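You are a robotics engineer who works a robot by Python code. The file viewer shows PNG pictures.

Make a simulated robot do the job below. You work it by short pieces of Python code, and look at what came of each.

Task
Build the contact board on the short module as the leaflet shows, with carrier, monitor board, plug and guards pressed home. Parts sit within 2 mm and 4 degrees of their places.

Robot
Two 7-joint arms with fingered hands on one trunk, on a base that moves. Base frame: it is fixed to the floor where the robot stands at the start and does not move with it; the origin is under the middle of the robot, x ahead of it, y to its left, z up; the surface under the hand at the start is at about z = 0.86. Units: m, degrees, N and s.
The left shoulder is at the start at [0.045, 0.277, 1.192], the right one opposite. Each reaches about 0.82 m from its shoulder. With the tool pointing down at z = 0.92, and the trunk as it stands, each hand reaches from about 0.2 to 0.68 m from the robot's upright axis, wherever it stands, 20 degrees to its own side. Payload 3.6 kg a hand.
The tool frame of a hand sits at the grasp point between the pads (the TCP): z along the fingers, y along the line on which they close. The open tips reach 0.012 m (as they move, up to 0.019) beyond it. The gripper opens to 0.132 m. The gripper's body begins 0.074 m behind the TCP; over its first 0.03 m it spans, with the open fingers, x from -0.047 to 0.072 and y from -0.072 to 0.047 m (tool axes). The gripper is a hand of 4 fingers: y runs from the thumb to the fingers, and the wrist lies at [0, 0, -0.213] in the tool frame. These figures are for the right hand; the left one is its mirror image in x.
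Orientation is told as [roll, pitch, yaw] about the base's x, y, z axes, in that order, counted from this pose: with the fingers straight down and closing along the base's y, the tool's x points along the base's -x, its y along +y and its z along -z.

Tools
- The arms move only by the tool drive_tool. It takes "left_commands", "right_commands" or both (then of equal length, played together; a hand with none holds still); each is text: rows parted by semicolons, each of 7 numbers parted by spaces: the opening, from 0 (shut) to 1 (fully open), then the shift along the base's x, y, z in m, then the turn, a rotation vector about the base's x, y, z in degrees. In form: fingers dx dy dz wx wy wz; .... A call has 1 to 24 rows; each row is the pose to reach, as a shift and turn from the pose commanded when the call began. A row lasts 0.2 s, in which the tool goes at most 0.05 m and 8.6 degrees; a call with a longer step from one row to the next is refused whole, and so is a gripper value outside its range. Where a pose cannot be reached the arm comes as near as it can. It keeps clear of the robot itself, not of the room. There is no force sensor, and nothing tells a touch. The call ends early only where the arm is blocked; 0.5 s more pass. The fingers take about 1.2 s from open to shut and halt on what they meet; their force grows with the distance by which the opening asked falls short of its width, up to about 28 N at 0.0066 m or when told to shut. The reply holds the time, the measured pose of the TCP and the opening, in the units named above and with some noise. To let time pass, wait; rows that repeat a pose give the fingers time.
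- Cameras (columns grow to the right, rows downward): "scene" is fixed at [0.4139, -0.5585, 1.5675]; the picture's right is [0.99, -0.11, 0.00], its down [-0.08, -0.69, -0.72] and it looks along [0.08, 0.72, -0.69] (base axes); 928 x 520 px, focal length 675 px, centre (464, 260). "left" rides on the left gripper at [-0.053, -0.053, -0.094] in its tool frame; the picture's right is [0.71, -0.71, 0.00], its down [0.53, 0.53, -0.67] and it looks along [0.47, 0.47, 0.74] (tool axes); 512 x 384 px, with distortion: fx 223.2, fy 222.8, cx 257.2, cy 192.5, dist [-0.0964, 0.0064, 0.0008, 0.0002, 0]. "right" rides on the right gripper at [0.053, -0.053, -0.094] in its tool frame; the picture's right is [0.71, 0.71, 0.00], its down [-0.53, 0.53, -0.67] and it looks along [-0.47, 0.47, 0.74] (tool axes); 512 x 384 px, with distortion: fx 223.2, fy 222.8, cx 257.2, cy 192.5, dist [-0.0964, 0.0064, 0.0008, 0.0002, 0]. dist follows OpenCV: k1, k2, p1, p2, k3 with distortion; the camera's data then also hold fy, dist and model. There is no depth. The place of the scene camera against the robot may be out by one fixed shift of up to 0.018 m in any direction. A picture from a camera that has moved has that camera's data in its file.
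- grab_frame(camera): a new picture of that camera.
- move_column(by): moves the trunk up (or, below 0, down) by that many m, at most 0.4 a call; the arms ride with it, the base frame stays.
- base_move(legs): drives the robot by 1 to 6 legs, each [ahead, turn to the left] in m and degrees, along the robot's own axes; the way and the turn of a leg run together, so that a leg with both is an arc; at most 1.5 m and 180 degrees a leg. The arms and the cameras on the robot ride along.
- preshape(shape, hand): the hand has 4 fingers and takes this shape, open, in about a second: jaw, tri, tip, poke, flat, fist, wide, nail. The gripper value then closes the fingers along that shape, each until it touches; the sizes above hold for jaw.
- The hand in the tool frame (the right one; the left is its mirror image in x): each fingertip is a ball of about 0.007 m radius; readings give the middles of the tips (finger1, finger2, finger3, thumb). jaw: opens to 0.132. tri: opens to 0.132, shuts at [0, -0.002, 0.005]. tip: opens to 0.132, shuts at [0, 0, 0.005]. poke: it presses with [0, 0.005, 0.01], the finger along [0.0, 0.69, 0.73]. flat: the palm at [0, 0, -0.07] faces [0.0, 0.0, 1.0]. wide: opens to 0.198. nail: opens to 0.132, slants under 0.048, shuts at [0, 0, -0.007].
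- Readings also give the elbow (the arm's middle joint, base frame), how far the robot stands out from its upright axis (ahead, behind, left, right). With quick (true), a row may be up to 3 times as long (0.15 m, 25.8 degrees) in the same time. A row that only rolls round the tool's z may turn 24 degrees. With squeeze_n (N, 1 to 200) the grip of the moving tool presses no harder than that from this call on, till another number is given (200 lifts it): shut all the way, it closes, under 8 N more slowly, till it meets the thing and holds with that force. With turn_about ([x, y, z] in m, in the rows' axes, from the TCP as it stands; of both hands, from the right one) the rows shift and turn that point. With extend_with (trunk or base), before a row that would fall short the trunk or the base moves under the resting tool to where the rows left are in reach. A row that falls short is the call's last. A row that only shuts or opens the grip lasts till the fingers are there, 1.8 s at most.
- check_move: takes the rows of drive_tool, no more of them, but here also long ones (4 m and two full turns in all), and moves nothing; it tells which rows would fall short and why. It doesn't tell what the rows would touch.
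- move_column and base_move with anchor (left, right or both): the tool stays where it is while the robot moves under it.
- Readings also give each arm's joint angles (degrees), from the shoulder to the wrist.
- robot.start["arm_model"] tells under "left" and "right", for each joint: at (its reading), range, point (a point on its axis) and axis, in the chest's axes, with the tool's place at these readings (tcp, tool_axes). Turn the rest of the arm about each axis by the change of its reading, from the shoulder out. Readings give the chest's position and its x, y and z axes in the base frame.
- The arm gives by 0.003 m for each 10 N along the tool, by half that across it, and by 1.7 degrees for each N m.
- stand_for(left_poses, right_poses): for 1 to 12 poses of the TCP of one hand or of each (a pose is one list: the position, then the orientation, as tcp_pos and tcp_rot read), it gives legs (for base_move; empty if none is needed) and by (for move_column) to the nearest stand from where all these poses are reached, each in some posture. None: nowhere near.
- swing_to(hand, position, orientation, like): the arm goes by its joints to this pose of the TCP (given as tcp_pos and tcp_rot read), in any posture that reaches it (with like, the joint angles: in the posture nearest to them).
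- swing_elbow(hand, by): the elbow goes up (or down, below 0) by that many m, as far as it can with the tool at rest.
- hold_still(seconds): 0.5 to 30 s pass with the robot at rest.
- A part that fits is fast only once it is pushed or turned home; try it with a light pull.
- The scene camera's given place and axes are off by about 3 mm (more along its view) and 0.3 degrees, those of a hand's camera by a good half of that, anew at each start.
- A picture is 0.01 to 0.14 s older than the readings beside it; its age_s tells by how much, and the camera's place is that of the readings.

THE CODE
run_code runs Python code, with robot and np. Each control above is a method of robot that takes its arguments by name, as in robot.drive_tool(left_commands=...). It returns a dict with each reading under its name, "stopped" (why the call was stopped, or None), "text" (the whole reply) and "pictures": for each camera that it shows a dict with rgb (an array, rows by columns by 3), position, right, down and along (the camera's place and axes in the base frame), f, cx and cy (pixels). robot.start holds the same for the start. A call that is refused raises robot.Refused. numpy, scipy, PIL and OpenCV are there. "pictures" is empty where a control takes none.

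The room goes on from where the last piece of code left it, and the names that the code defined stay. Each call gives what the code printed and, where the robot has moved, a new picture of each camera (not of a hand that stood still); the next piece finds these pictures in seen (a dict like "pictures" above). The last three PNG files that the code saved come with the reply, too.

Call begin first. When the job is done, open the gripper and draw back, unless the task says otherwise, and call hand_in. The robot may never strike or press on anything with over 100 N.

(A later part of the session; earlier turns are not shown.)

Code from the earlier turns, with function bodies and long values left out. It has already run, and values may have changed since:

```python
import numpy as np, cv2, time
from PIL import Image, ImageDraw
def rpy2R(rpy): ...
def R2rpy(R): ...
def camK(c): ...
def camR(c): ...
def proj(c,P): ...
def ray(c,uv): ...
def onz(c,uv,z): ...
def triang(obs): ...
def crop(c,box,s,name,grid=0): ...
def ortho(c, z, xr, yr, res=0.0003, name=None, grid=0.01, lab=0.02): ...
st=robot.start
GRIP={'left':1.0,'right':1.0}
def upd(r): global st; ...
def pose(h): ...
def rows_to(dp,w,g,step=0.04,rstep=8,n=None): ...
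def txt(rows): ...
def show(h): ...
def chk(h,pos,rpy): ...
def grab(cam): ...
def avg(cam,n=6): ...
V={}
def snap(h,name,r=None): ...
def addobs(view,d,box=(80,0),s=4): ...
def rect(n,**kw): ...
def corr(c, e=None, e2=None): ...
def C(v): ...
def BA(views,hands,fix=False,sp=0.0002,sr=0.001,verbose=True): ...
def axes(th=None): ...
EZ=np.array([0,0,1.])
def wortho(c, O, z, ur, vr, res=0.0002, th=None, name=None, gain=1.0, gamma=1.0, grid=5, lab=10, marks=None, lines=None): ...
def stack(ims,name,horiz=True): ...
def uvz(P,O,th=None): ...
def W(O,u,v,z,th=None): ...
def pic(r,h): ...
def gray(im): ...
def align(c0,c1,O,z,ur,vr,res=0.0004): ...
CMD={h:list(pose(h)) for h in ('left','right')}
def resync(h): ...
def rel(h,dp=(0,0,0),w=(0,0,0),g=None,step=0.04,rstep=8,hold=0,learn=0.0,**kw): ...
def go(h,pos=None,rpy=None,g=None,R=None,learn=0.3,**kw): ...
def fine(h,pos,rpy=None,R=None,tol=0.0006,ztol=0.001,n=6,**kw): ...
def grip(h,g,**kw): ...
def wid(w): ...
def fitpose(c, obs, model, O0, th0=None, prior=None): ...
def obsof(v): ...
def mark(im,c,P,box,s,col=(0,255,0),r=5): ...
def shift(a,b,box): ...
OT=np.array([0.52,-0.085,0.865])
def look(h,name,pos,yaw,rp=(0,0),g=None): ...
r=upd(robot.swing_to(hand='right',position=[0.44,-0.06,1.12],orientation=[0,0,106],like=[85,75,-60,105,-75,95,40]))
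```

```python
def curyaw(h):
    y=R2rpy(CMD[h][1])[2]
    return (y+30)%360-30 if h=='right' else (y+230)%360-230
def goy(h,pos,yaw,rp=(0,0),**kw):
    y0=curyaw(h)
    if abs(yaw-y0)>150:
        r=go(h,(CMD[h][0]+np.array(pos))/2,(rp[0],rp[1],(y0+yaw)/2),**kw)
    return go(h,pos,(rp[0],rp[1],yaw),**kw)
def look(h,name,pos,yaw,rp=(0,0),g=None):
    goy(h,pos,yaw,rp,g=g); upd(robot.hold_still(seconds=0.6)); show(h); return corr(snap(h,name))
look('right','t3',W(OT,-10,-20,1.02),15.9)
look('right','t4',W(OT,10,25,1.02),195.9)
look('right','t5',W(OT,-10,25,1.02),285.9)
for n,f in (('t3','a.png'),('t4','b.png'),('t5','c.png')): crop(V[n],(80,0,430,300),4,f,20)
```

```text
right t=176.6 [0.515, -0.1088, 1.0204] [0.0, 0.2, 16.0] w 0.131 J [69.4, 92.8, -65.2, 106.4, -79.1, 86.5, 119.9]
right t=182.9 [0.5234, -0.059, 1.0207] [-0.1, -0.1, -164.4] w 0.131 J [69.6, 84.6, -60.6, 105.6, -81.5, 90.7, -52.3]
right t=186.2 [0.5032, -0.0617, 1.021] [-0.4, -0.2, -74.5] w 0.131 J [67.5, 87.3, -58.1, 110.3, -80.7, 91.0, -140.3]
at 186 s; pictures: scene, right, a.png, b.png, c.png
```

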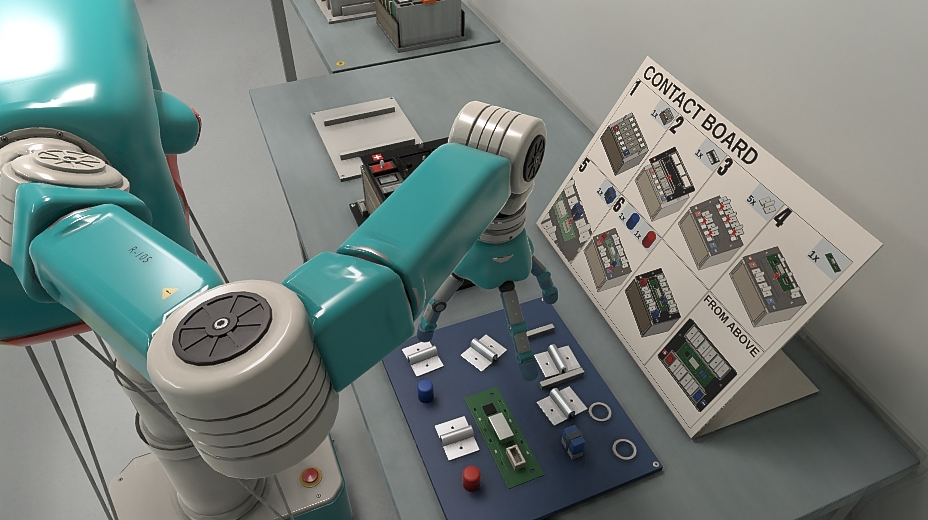

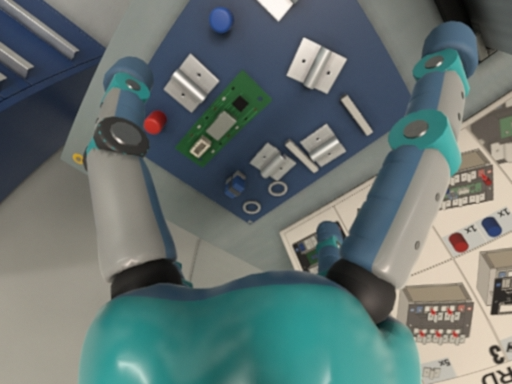

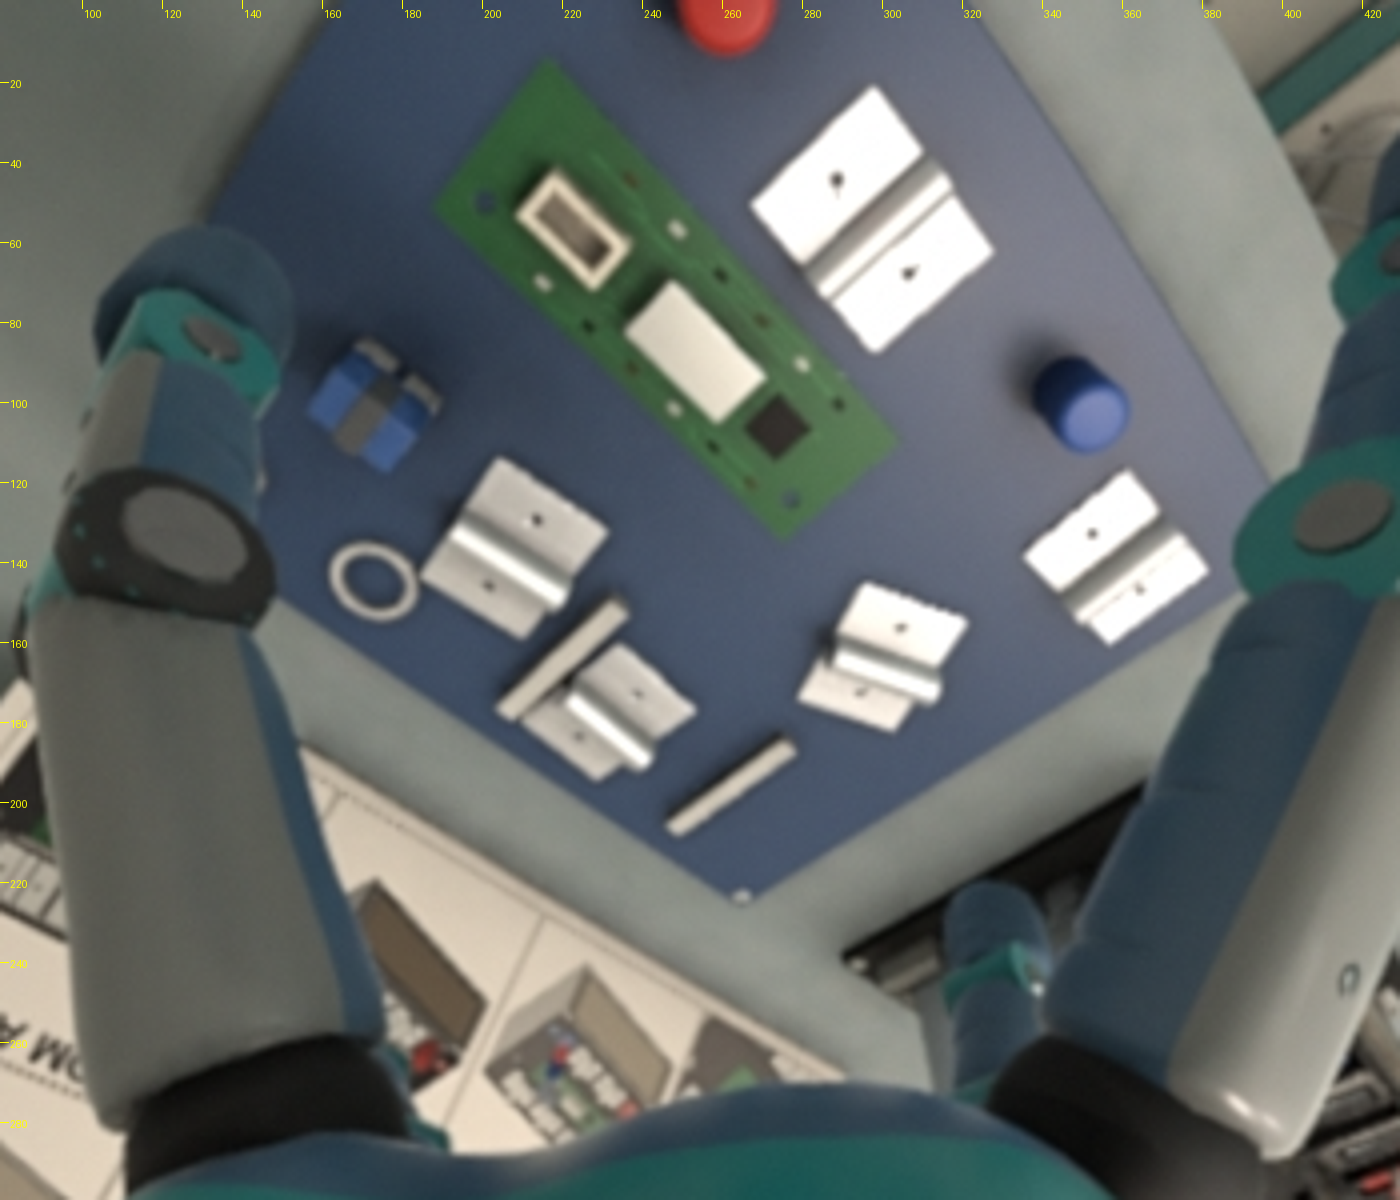

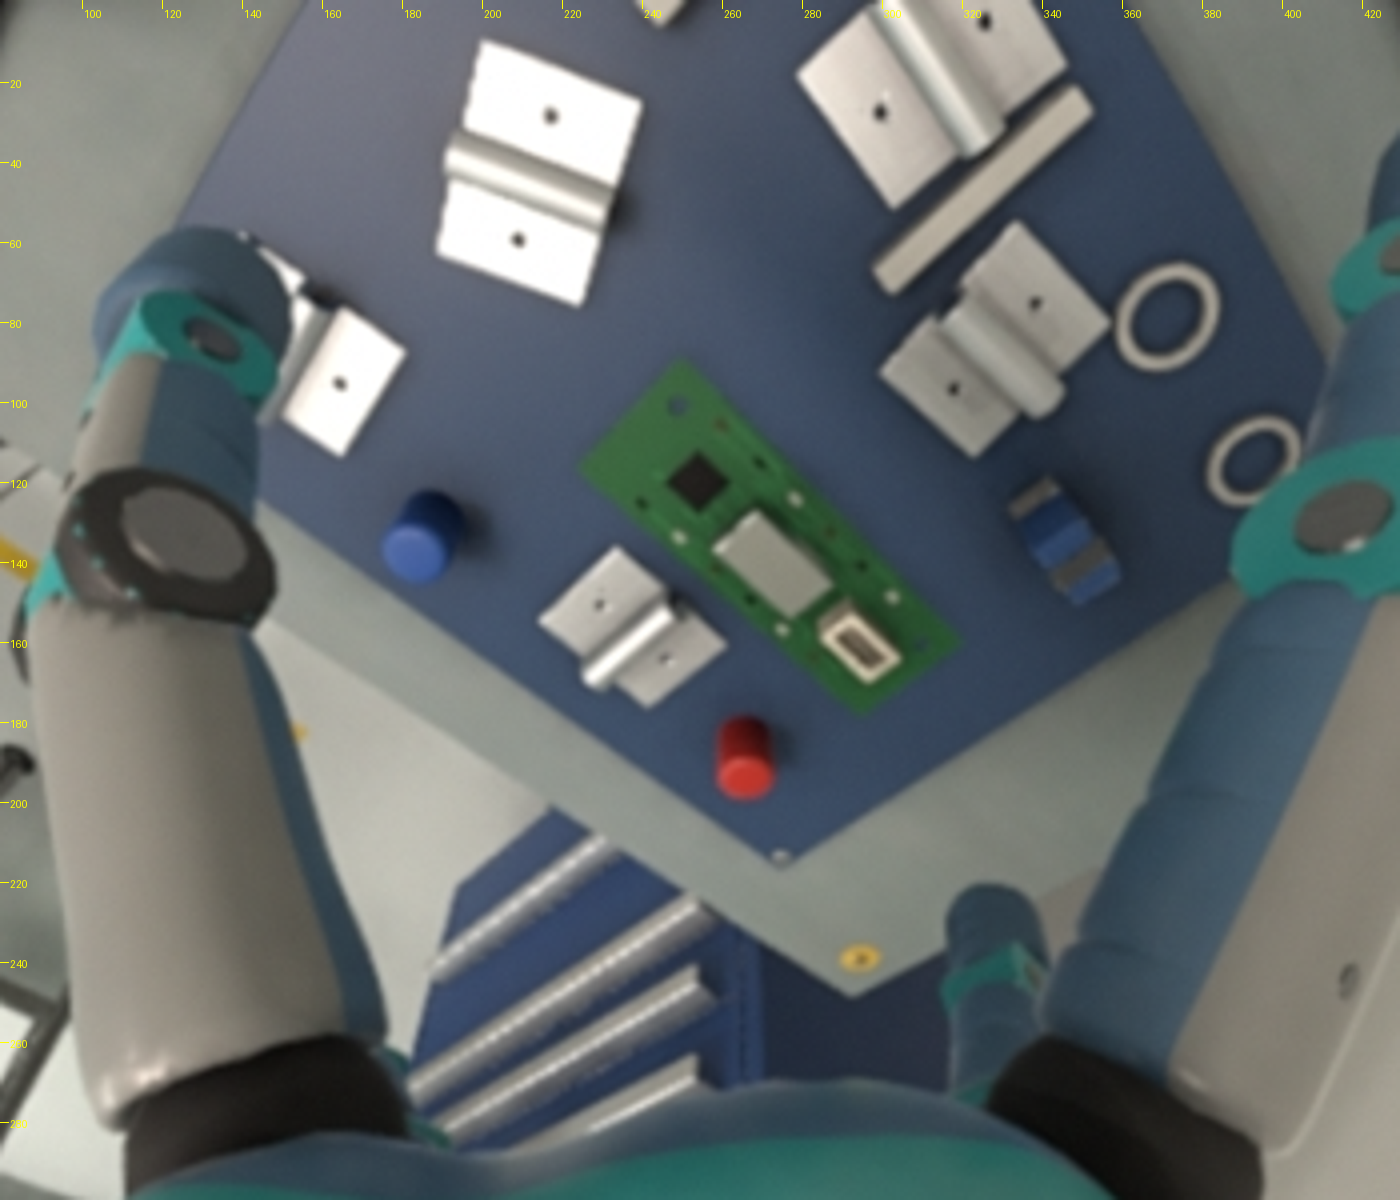

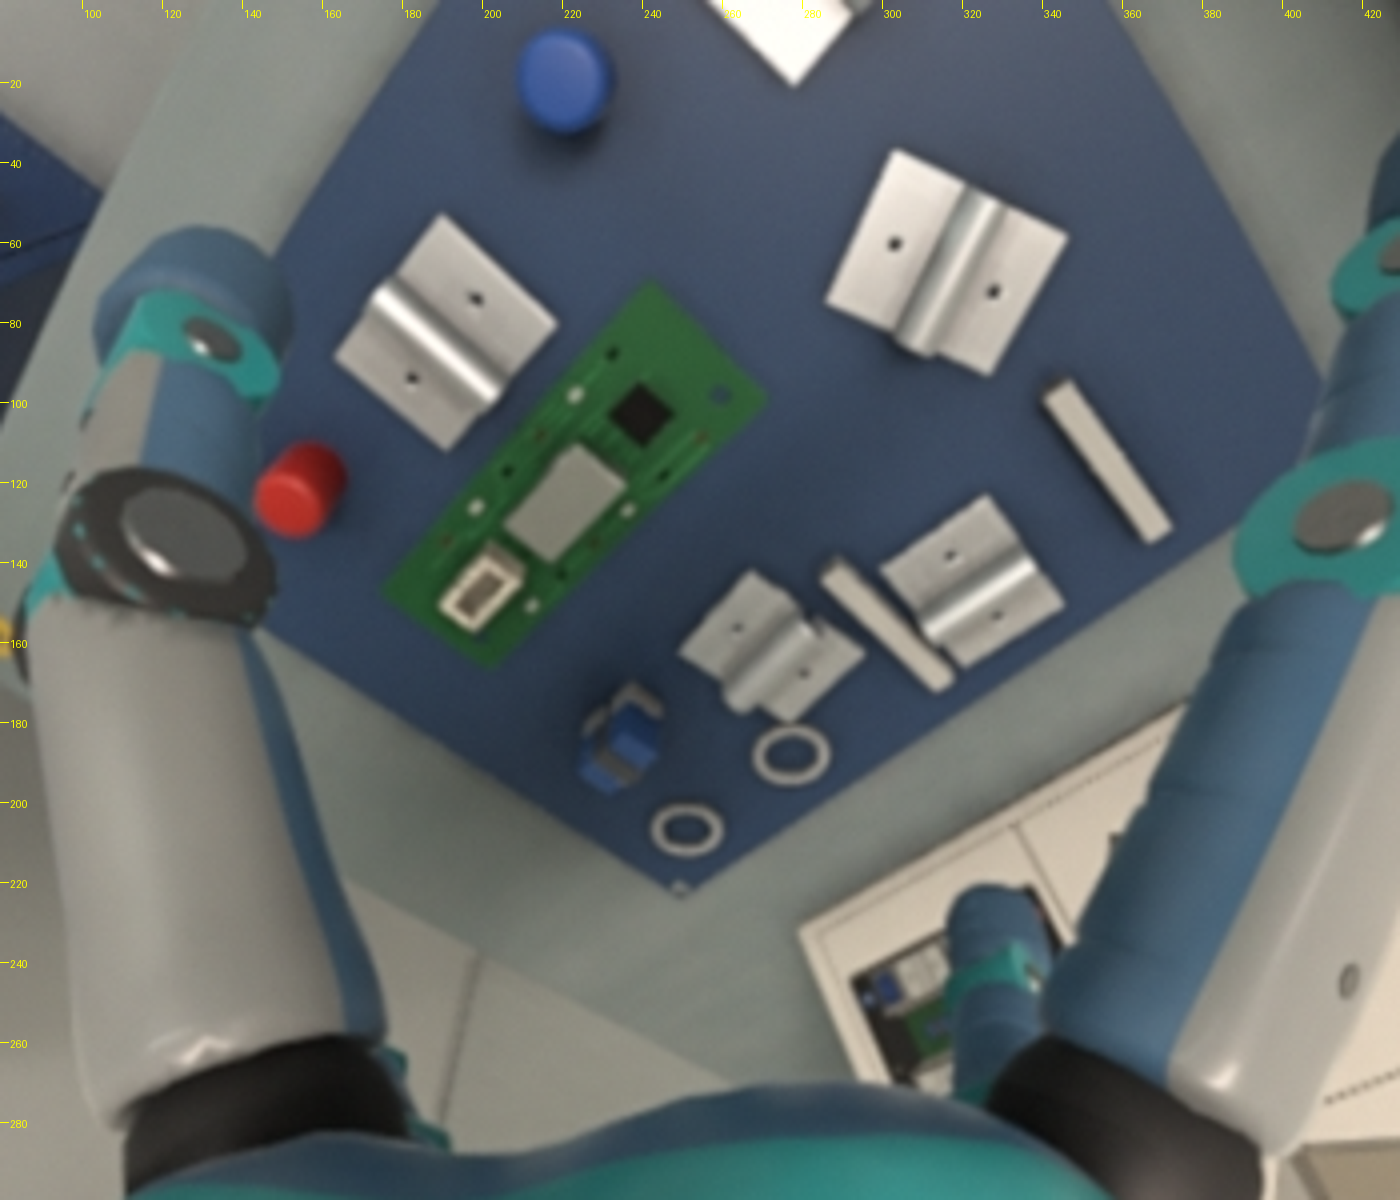

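```python
addobs('t0',dict(B1a=(1072,127),B1b=(970,177),B2a=(979,402),B2b=(1032,461),B4a=(733,647),B4b=(769,697),B5a=(644,311),B5b=(557,349),bhL=(803,461),chip=(733,452),sNL=(688,418),sNR=(560,475),sFL=(688,523),sFR=(569,574),
  shnl=(683,456),shfl=(703,503),shfr=(609,547),shnr=(585,500),sonr=(493,548),sofl=(577,547),sofr=(517,582),gB=(808,186),gR=(409,416)))
addobs('t2',dict(B4b=(452,136),B4a=(554,215),B3a=(322,334),B2b=(387,585),B2a=(476,612),B1b=(595,740),B1a=(552,784),B5b=(883,517),B5a=(809,576),bhR=(902,197),bhL=(600,496),chip=(674,480),sFR=(821,251),sNR=(857,387),sNL=(735,498),sFL=(693,382),
  shfr=(780,347),shnr=(825,394),shnl=(733,480),shfl=(688,436),sofr=(899,245),sonr=(932,287),sonl=(857,355),sofl=(823,317),gR=(1039,459),gB=(715,738),scNR=(1250,379),scFL=(20,485)))
addobs('t3',dict(B5b=(837,180),B5a=(909,273),B1b=(1092,534),B1a=(1140,589),B2a=(901,627),B2b=(861,692),B3a=(638,694),B3b=(579,736),B4a=(537,520),B4b=(489,586),bhR=(486,202),bhL=(792,499),chip=(778,428),sNR=(677,229),sFR=(543,282),sNL=(802,364),sFL=(674,409),
  shnr=(673,281),shfr=(624,331),shfl=(718,424),shnl=(767,376),sonr=(556,168),sofr=(515,215),sofl=(593,292),sonl=(632,245),gB=(1091,417),scFL=(742,896)))
addobs('t4',dict(B2b=(551,116),B2a=(518,240),B1b=(340,383),B3a=(880,112),B3b=(986,21),B4a=(954,388),B4b=(1036,303),B5a=(599,604),B5b=(665,659),bhL=(678,405),bhR=(921,645),chip=(698,482),sFL=(795,498),sNL=(679,538),sFR=(892,597),sNR=(783,630),
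  shfl=(756,510),shnl=(712,548),shnr=(790,618),shfr=(833,582),sonl=(818,636),sonr=(868,684),sofr=(901,657),gB=(414,556),gR=(746,778),scNR=(781,857)))
addobs('t5',dict(B5a=(476,298),B5b=(413,378),B2a=(895,243),B2b=(993,291),B3a=(950,555),B3b=(997,615),B4a=(737,627),B4b=(804,673),bhL=(721,395),chip=(641,413),sNL=(576,394),sNR=(477,507),sFL=(628,511),sFR=(532,606),
  shnl=(578,446),shfl=(627,483),shfr=(553,562),shnr=(503,525),sonr=(439,604),sofr=(474,634),sofl=(525,581),gB=(563,81),gR=(289,502)))
PR=BA(['t0','t2','t3','t4','t5'],['right'],fix=True,sp=0.0005,sr=0.002)
for k,v in PR.items(): print(k,v,np.round(uvz(v,OT),1))
BB={}
for i in range(1,6):
    a,b=PR['B%da'%i],PR['B%db'%i]; d=b-a
    BB[i]=((a+b)/2,np.degrees(np.arctan2(d[1],d[0])))
    print(i,BB[i],np.linalg.norm(d))
```

```text
right HE mm [ 0.5109 -0.5795 -0.5426] deg [0.0592 0.163  0.1244] sd [0.6796 1.6828 1.7579] [0.1234 0.1775 0.1969]
t0 rms 0.30 ev [-0.13  0.02  0.06] [-0.02 -0.05  0.01] []
t2 rms 0.18 ev [ 0.09 -0.12  0.84] [-0.04  0.    0.03] []
t3 rms 0.20 ev [-0.09  0.43 -0.24] [-0.04  0.01 -0.01] []
t4 rms 0.18 ev [ 0.46 -0.62  0.11] [0.13 0.13 0.03] []
t5 rms 0.25 ev [-0.28  0.21 -0.79] [-0.01 -0.04 -0.04] []
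B1a [0.4259 0.0163 0.867 ] [-62.8 123.2 867. ]
B1b [ 0.4356 -0.011   0.8674] [-60.9  94.3 867.4]
B2a [ 0.4992 -0.0074  0.8674] [  1.2  80.3 867.4]
B2b [0.5214 0.0107 0.8672] [ 27.6  91.7 867.2]
B3a [ 0.5884 -0.026   0.8671] [ 82.   38.  867.1]
B3b [ 0.6171 -0.02    0.8663] [111.1  35.9 866.3]
B4a [ 0.5801 -0.0956  0.867 ] [ 54.9 -26.6 867. ]
B4b [ 0.6069 -0.0847  0.8665] [ 83.7 -23.5 866.5]
B5a [ 0.4581 -0.1058  0.8672] [-65.3  -3.  867.2]
B5b [ 0.4652 -0.1338  0.867 ] [-66.  -31.9 867. ]
bhL [ 0.5118 -0.0638  0.866 ] [ -2.1  22.7 866. ]
bhR [ 0.5418 -0.1714  0.8657] [ -2.7 -89.  865.7]
chip [ 0.5054 -0.0855  0.8668] [-14.2   3.5 866.8]
gB [ 0.43   -0.0568  0.887 ] [-78.8  51.8 887. ]
gR [ 0.4712 -0.1779  0.8865] [-72.4 -76.  886.5]
sFL [ 0.5277 -0.1041  0.8672] [  2.2 -20.5 867.2]
sFR [ 0.5402 -0.1488  0.867 ] [  2.  -66.9 867. ]
sNL [ 0.4919 -0.0981  0.8671] [-30.6  -4.9 867.1]
sNR [ 0.5044 -0.1427  0.867 ] [-30.8 -51.2 867. ]
scFL [0.608  0.0882 0.8648] [132.1 142.5 864.8]
scNR [ 0.4539 -0.2431  0.8637] [-106.9 -133.9  863.7]
shfl [ 0.5177 -0.0974  0.8757] [ -5.6 -11.3 875.7]
shfr [ 0.5271 -0.1298  0.8764] [ -5.5 -45.1 876.4]
shnl [ 0.5009 -0.1021  0.8761] [-23.  -11.2 876.1]
shnr [ 0.5102 -0.1345  0.8765] [-23.  -45.  876.5]
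sofl [ 0.5283 -0.1418  0.8749] [ -7.6 -56.9 874.9]
sofr [ 0.535  -0.1655  0.8767] [ -7.7 -81.5 876.7]
sonl [ 0.5148 -0.146   0.8744] [-21.7 -57.2 874.4]
sonr [ 0.5215 -0.1692  0.8761] [-21.6 -81.4 876.1]
1 (array([0.4307, 0.0027, 0.8672]), np.float64(-70.45073294080933)) 0.028955886339116027
2 (array([0.5103, 0.0016, 0.8673]), np.float64(39.155269531956904)) 0.028710535351238124
3 (array([ 0.6027, -0.023 ,  0.8667]), np.float64(11.672035921734404)) 0.02923714904982797
4 (array([ 0.5935, -0.0901,  0.8667]), np.float64(22.088533809230665)) 0.028996201881382556
5 (array([ 0.4616, -0.1198,  0.8671]), np.float64(-75.58083099655376)) 0.028890173807164868
at 186 s; pictures: none, as the robot has not moved
```

```python
def vortho(c,O,ea,ar,zr,res=0.0001,name=None,gamma=1.0):
    # vertical plane through O along ea; ar, zr in mm (z relative to O)
    a=np.arange(ar[0]/1e3,ar[1]/1e3,res); zs=np.arange(zr[1]/1e3,zr[0]/1e3,-res)
    Z,A=np.meshgrid(zs,a,indexing='ij')
    P=np.array(O)+A.reshape(-1,1)*ea+Z.reshape(-1,1)*EZ
    uv=proj(c,P).astype(np.float32)
    out=cv2.remap(c['rgb'],uv[:,0].reshape(A.shape),uv[:,1].reshape(A.shape),cv2.INTER_CUBIC)
    out=np.clip((out/255.)**gamma*255,0,255).astype(np.uint8)
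    im=Image.fromarray(out); d=ImageDraw.Draw(im); k=res*1e3
    for z in range(int(zr[0]),int(zr[1])+1,2):
        r=(zr[1]-z)/k; d.line([(0,r),(8,r)],fill=(255,255,0)); d.text((10,r-5),str(z),fill=(255,255,0))
    for x in range(int(ar[0]),int(ar[1])+1,5):
        q=(x-ar[0])/k; d.line([(q,0),(q,8)],fill=(255,255,0)); d.text((q-6,10),str(x),fill=(255,255,0))
    if name: im.save(name)
    return im
b,ang=BB[1]; th=ang+90
c=look('right','b1a',b+np.array([0,0,0.06]),th+180,g=wid(0.03))
wortho(c,b,b[2],(-35,35),(-35,35),0.0001,th=th,name='a.png')
c=look('right','b1b',W(b,-45,0,b[2]+0.045,th),th+180-45,g=wid(0.1))
eu,ev=axes(th)
crop(c,(130,0,390,260),5,'c.png',20)
```

```text
right t=189.6 [0.4323, 0.0028, 0.9283] [0.1, -0.3, -160.5] w 0.0308 J [60.9, 79.6, -64.4, 126.9, -93.4, 81.9, -32.7]
right t=191.8 [0.3869, -0.0111, 0.912] [-0.2, 0.1, 154.7] w 0.0999 J [54.6, 84.1, -63.1, 136.5, -97.8, 78.9, 16.8]
at 192 s; pictures: scene, right, a.png, c.png
```

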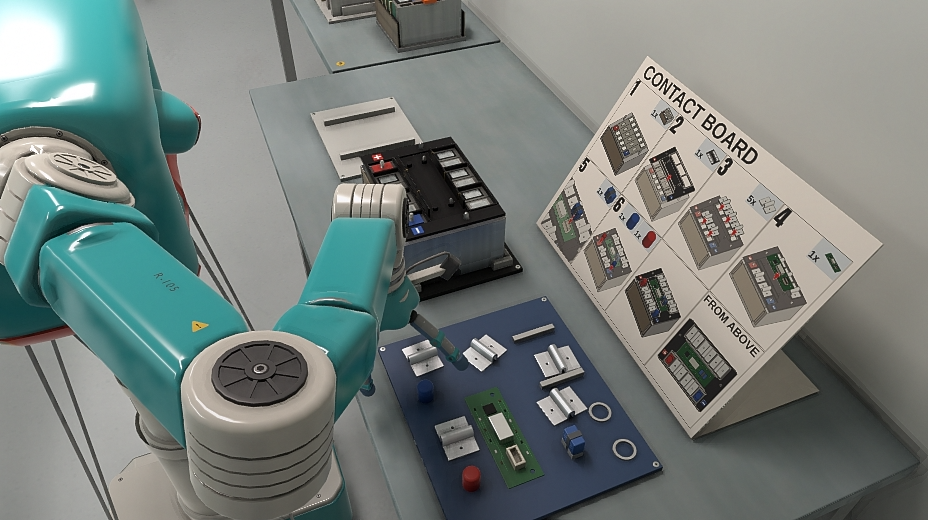

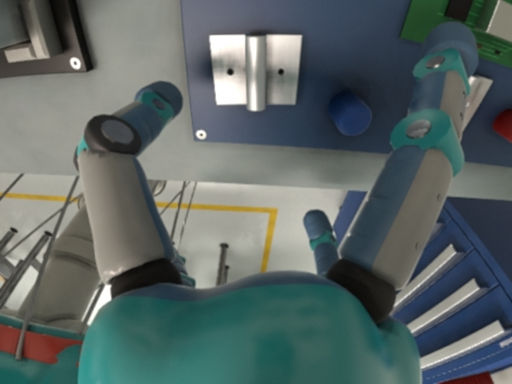

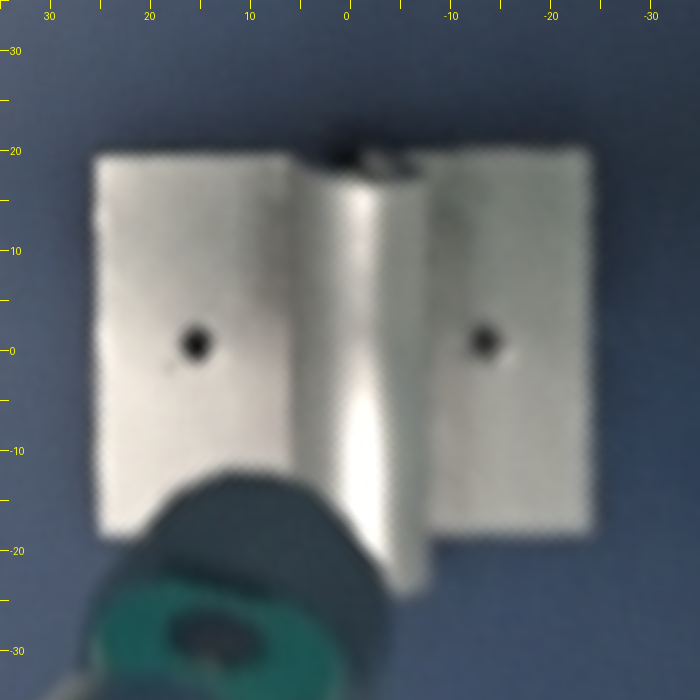

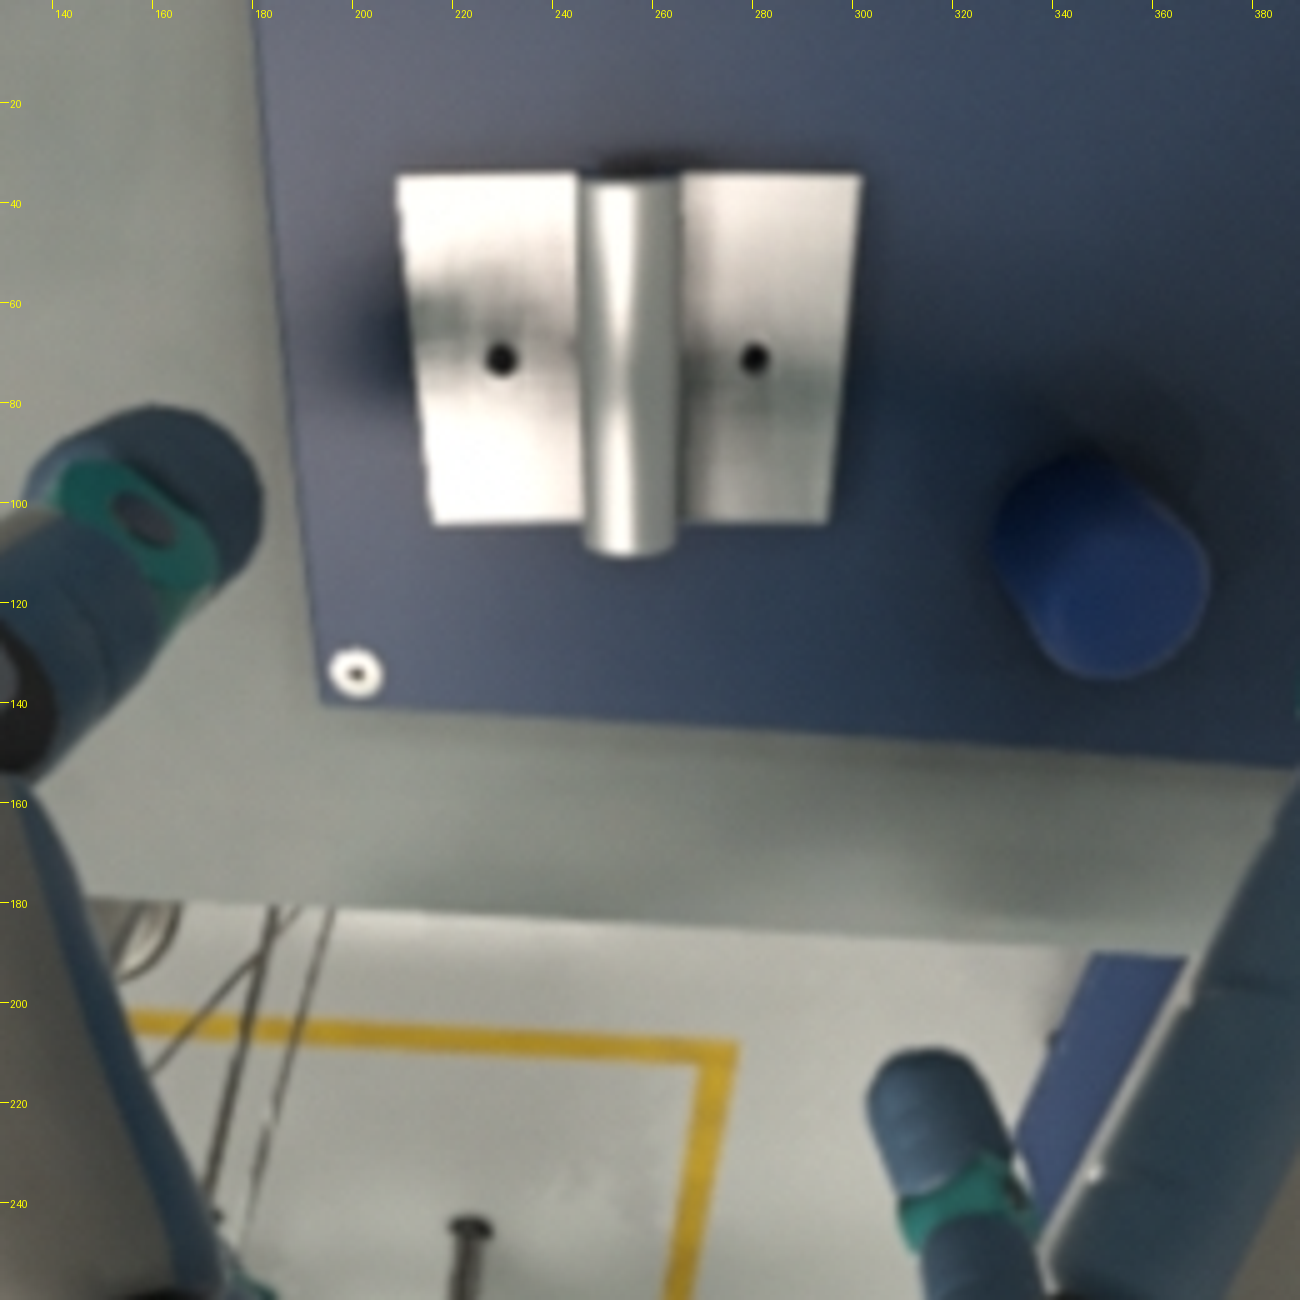

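```python
def probe(h,xy,z0,z1,yaw,step=0.0012,thr=0.0026,rp=(0,0),verbose=True):
    z=z0; log=[]
    while z>z1-1e-9:
        r=go(h,np.array([xy[0],xy[1],z]),(rp[0],rp[1],yaw),learn=0); p=pose(h)[0]; log.append((round(z*1e3,1),round(p[2]*1e3,1),*np.round((p[:2]-xy[:2])*1e3,1).tolist()))
        if r.get('stopped') or p[2]-z>thr: break
        z-=step
    if verbose: print(log)
    return p[2]
b,ang=BB[1]; th=ang+90; yaw=th+180
b=W(b,0.5,0.5,b[2],th)
goy('right',b+np.array([0,0,0.05]),yaw,g=wid(0.022))
fine('right',b+np.array([0,0,0.022]),(0,0,yaw),step=0.015)
zc=probe('right',b,0.884,0.872,yaw); show('right'); print(st['right_fingertips'])
c=corr(snap('right','b1c')); crop(c,(130,60,390,300),5,'c.png',20)
```

```text
fine 6 err mm [-0.6  1.5 -0.6]
[(884.0, np.float64(884.2), -0.5, -0.3), (882.8, np.float64(884.0), -0.4, -0.4), (881.6, np.float64(883.7), -0.5, -0.1), (880.4, np.float64(882.6), -0.9, -1.3), (879.2, np.float64(883.0), -0.9, -1.0)]
right t=198.9 [0.4301, 0.0023, 0.883] [0.0, 0.1, -160.4] w 0.0211 J [56.2, 76.9, -66.9, 125.4, -100.2, 78.1, -32.3]
[[0.0965, 0.0006, -0.0101], [0.0002, 0.0174, 0.0053], [-0.0958, -0.0001, -0.0097], [0.001, -0.0164, 0.0052]]
at 199 s; pictures: scene, right, c.png
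```

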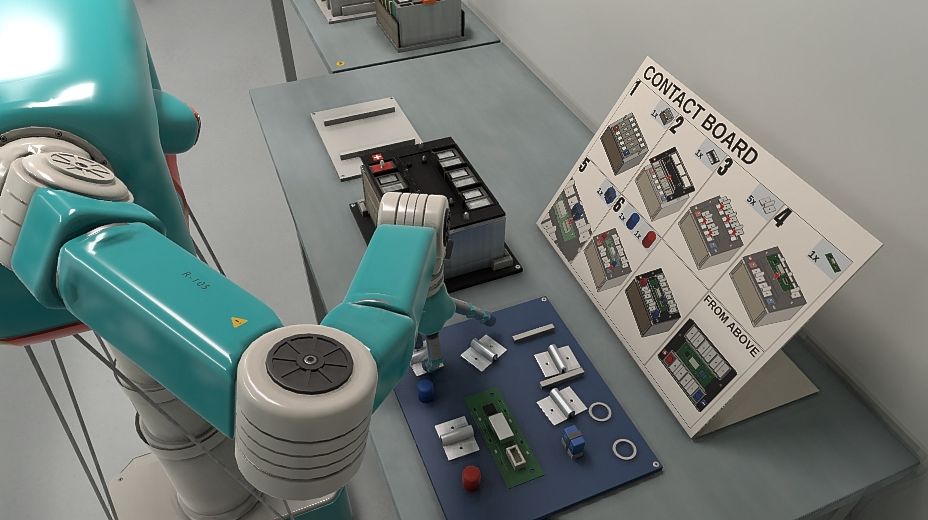

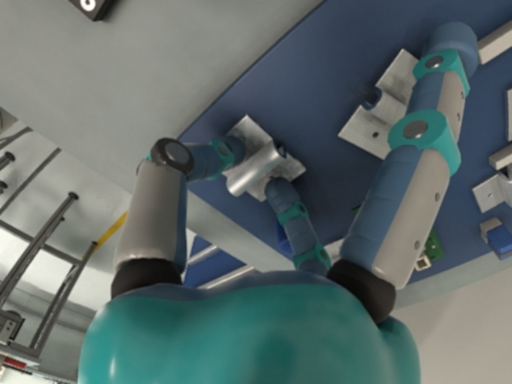

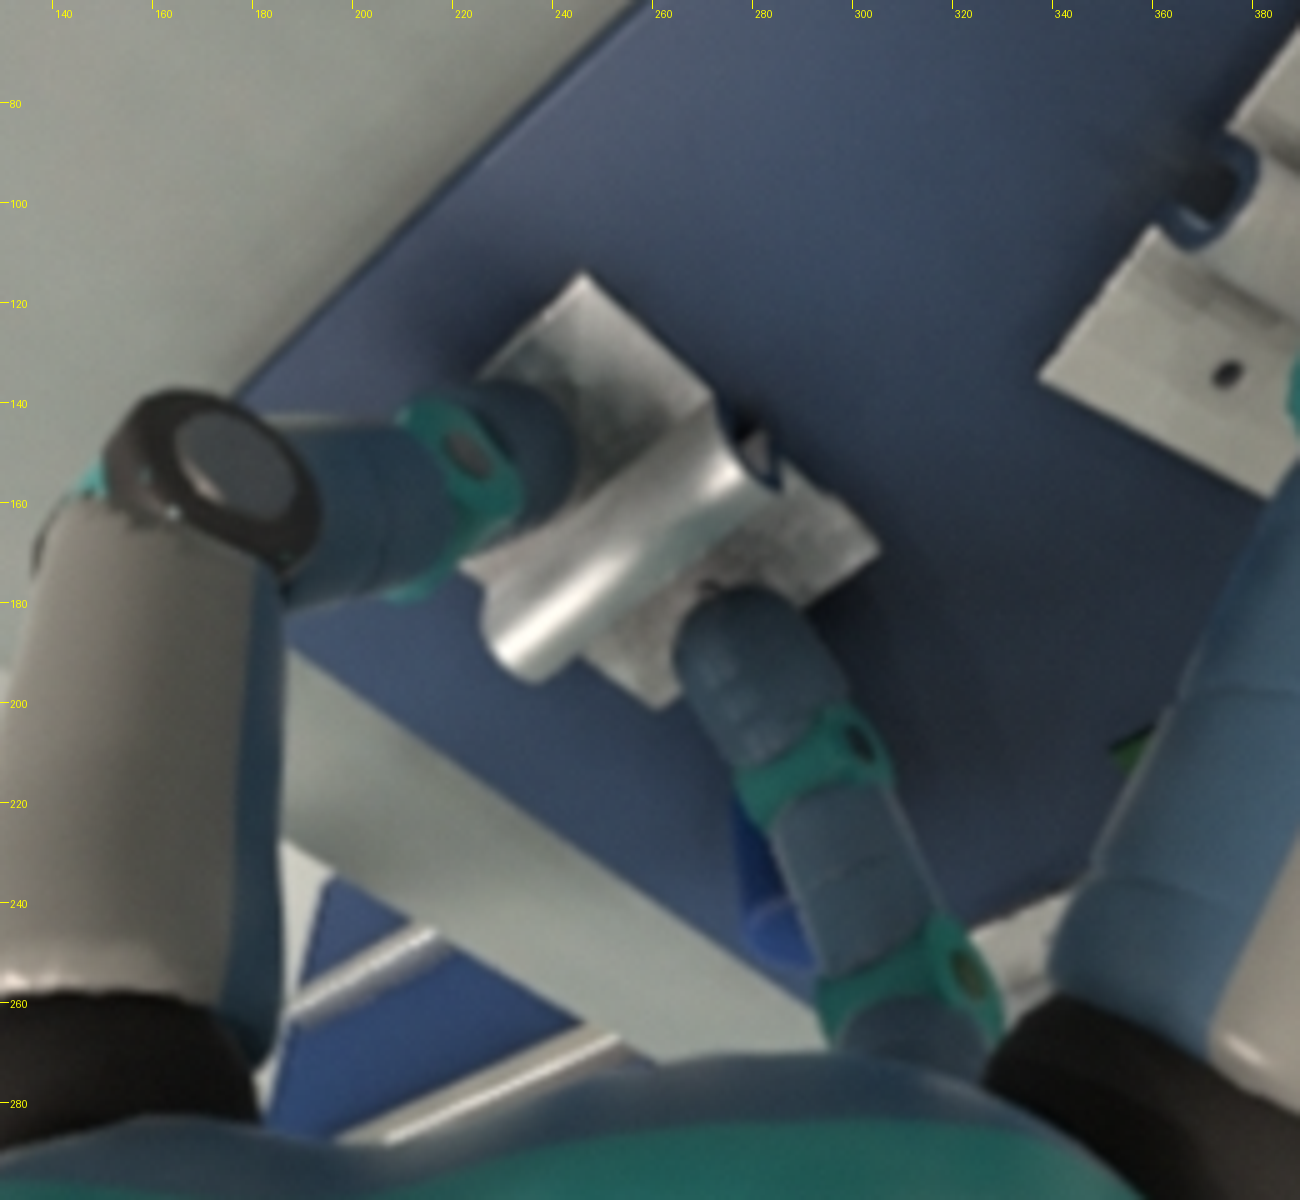

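```python
BM={'FL':(19.25,24.75,0),'FR':(19.25,-24.75,0),'NR':(-19.25,-24.75,0),'NL':(-19.25,24.75,0),'hL':(0,14.5,0),'hR':(0,-14.5,0)}
addobs('b1c',dict(FL=(583,271),FR=(883,547),NR=(657,711)),box=(130,60),s=5)
O,R=fitpose(C('b1c'),obsof('b1c'),BM,BB[1][0],th,prior=np.array([.01,.01,.01,.003,.003,.05])); print(O,V['b1c']['tp'])
zc=probe('right',b,0.878,0.876,yaw,thr=0.006); show('right'); print(st['right_fingertips'])
crop(grab('scene'),(380,280,520,420),8,'a.png',20)
```

```text
shift uvz mm [0.03 1.45 0.2 ] rot deg [0.01 0.01 0.45] rms px 0.11
[0.4303 0.0041 0.8674] [0.4301 0.0023 0.883 ]
[(878.0, np.float64(882.9), -0.9, -0.9), (876.8, np.float64(882.4), -0.5, -0.0)]
right t=199.7 [0.4305, 0.0033, 0.8824] [0.2, 0.2, -160.4] w 0.0223 J [56.2, 76.7, -66.9, 125.3, -100.4, 78.3, -32.2]
[[0.0965, 0.0006, -0.0101], [0.0002, 0.0174, 0.0053], [-0.0958, -0.0001, -0.0097], [0.001, -0.0164, 0.0052]]
at 200 s; pictures: scene, a.png
```

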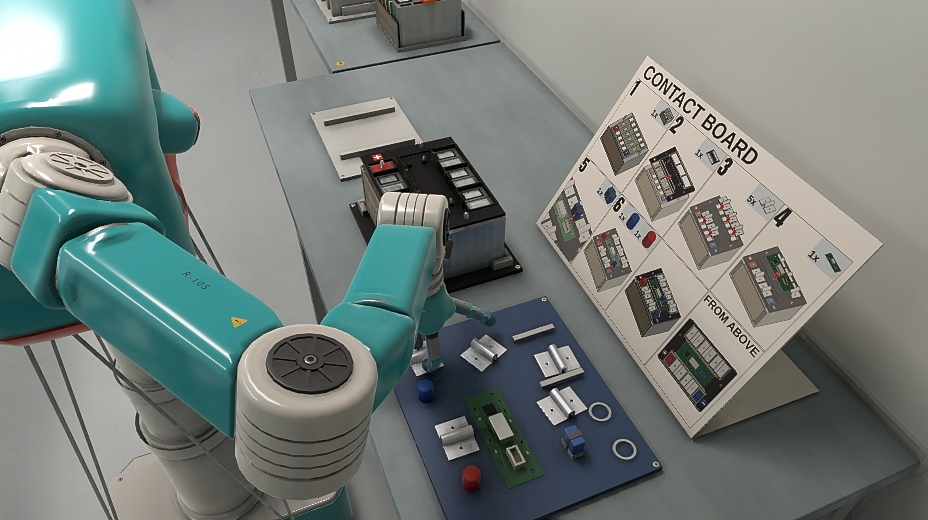

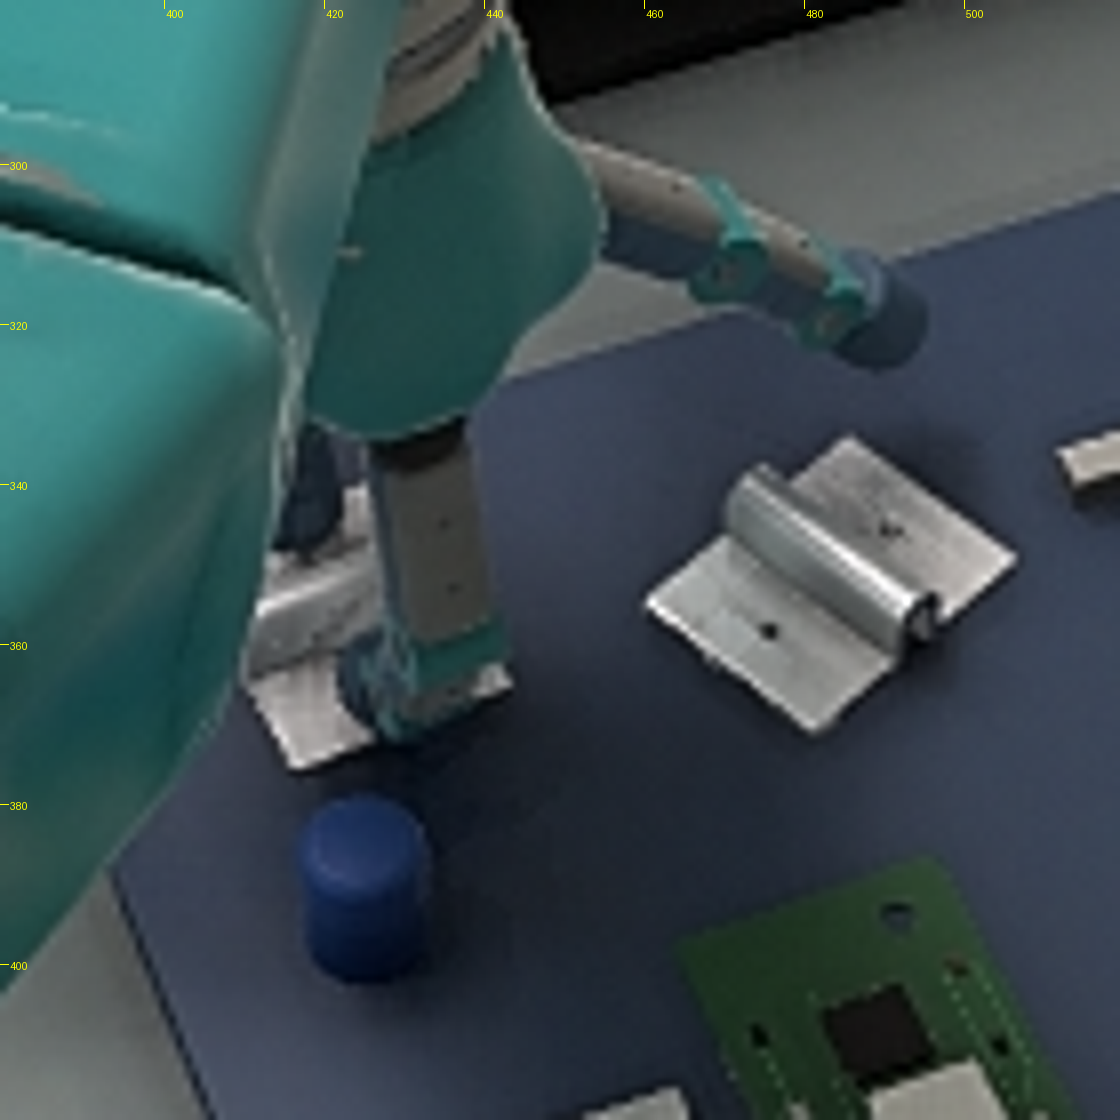

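```python
go('right',np.array([0.4303,0.0038,0.8835]),(0,0,yaw),learn=0); show('right')
grip('right',0.035,squeeze_n=12,hold=4)
upd(robot.hold_still(seconds=1.0)); print(st['right_grip_width'],st['right_fingertips'])
rel('right',(0,0,0.016),step=0.008); print(st['right_grip_width'],st['right_fingertips'])
rel('right',(0,0,0.04),step=0.02); upd(robot.hold_still(seconds=1.0)); print(st['right_grip_width'],st['right_fingertips']); show('right')
c=corr(snap('right','b1d')); crop(c,(170,90,340,240),8,'c.png',20)
```

```text
right t=200.3 [0.4293, 0.0055, 0.8859] [0.1, 0.0, -160.4] w 0.0209 J [56.4, 76.8, -66.8, 125.6, -100.1, 78.4, -32.0]
width 0.0101 [[0.0848, -0.0003, -0.0001], [0.0, 0.0098, 0.0047], [-0.0834, 0.0003, -0.0004], [-0.0003, -0.0097, 0.0036]]
0.0101 [[0.0744, 0.0002, 0.0044], [0.0, 0.0098, 0.0047], [-0.0753, 0.0003, 0.0037], [-0.0003, -0.0097, 0.0036]]
0.0101 [[0.0744, 0.0002, 0.0044], [0.0, 0.0098, 0.0047], [-0.0753, 0.0003, 0.0037], [-0.0003, -0.0097, 0.0036]]
0.0101 [[0.0744, 0.0002, 0.0044], [0.0, 0.0098, 0.0047], [-0.0753, 0.0003, 0.0037], [-0.0003, -0.0097, 0.0036]]
right t=205.4 [0.4311, 0.0026, 0.9403] [0.1, 0.0, -160.4] w 0.0101 J [61.3, 80.5, -62.4, 127.7, -91.8, 83.2, -32.7]
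at 205 s; pictures: scene, right, c.png
```

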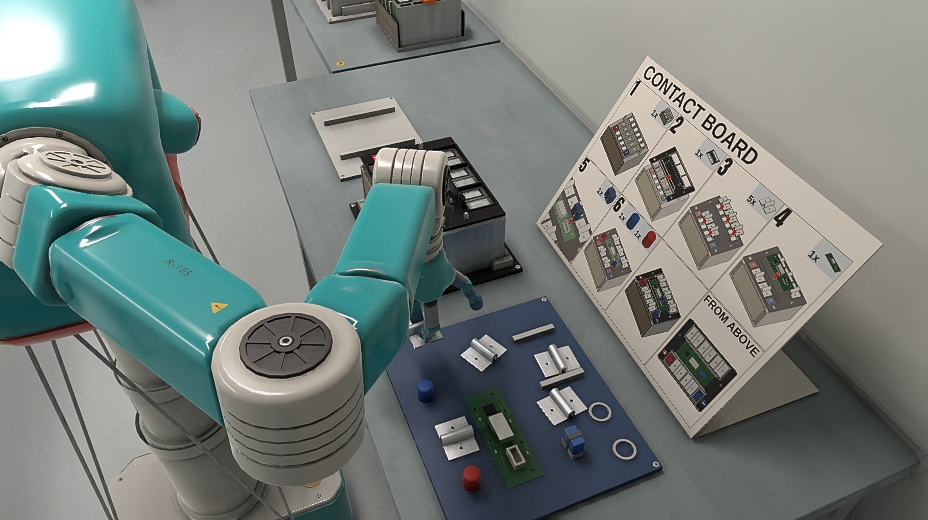

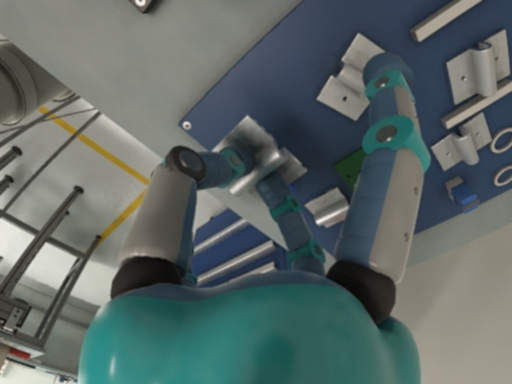

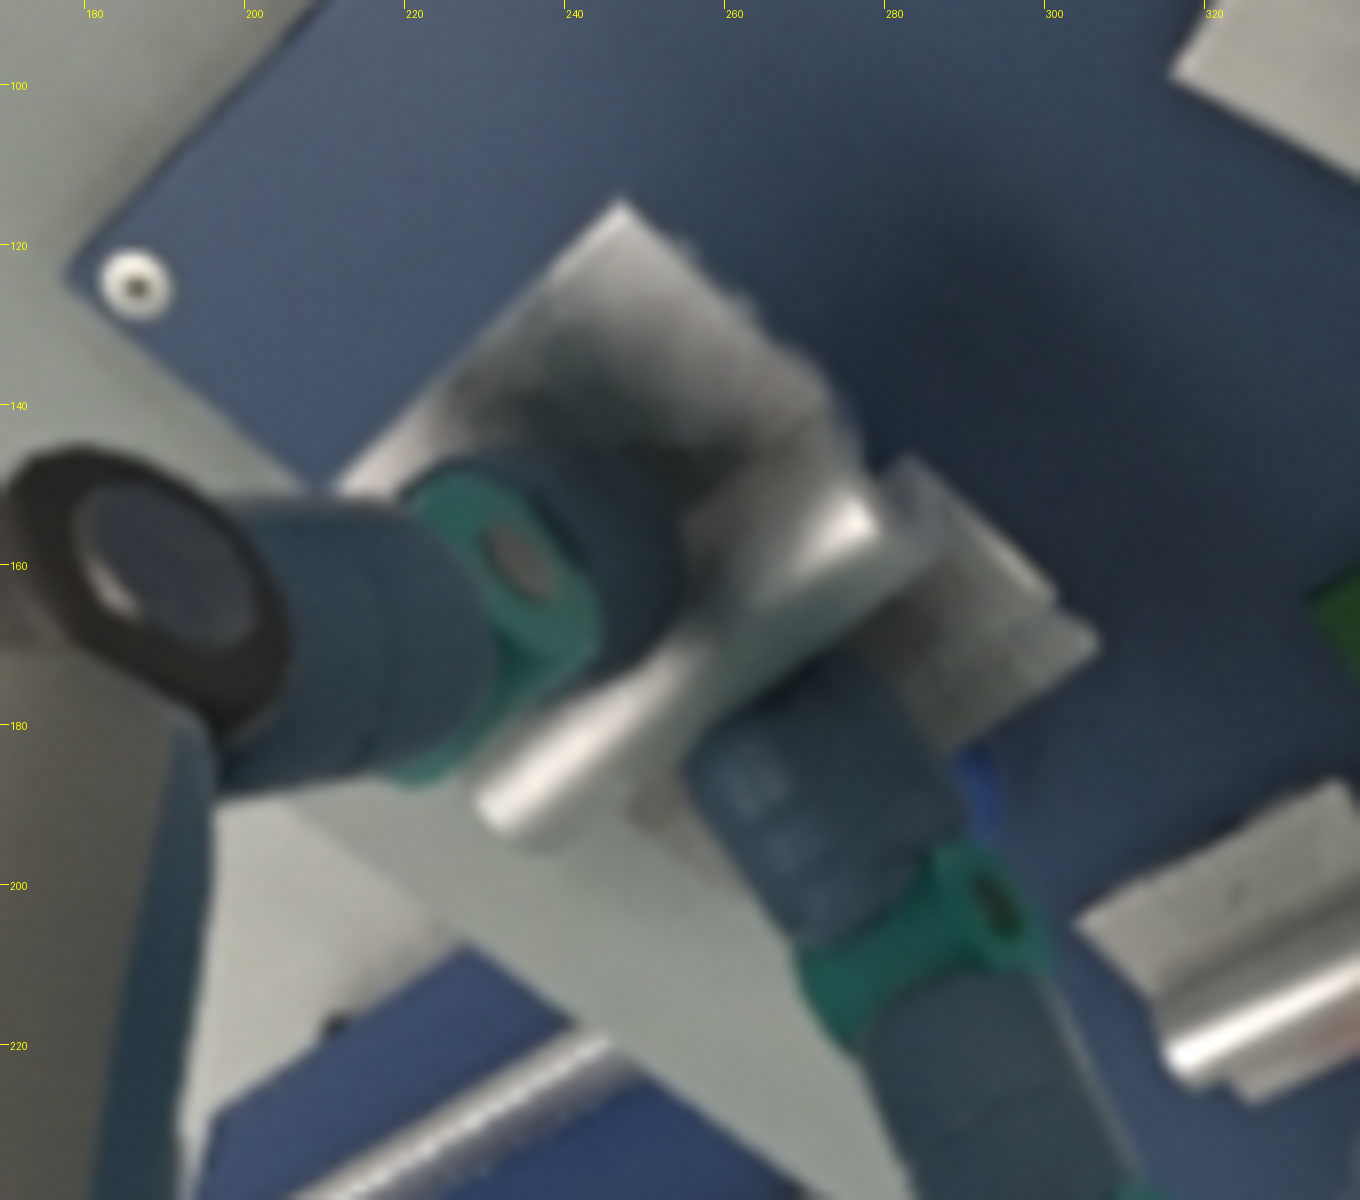

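```python
go('right',W(b,-8,0,0.8885,th),(0,0,yaw),step=0.015); show('right')
for w in [0.0080]:
    grip('right',wid(w),hold=4)
    for i in range(2):
        upd(robot.hold_still(seconds=1.5)); print(w,st['right_grip_width'],st['right_fingertips'])
c=corr(snap('right','b1e')); crop(c,(170,90,340,240),8,'c.png',20)
```

```text
right t=206.6 [0.4227, 0.0007, 0.8891] [-0.5, 0.0, -160.5] w 0.0101 J [56.1, 78.5, -67.1, 127.2, -99.7, 77.3, -31.9]
width 0.0098 [[0.0744, 0.0002, 0.0044], [0.0, 0.0098, 0.0047], [-0.0753, 0.0003, 0.0037], [-0.0003, -0.0097, 0.0036]]
0.008 0.0089 [[0.0744, 0.0002, 0.0044], [-0.0003, 0.0093, 0.005], [-0.0753, 0.0003, 0.0037], [0.0002, -0.0104, 0.0048]]
0.008 0.01 [[0.0759, 0.0003, 0.0037], [-0.0003, 0.0093, 0.005], [-0.0749, 0.0, 0.0038], [0.0006, -0.0087, 0.0034]]
at 211 s; pictures: scene, right, c.png
```

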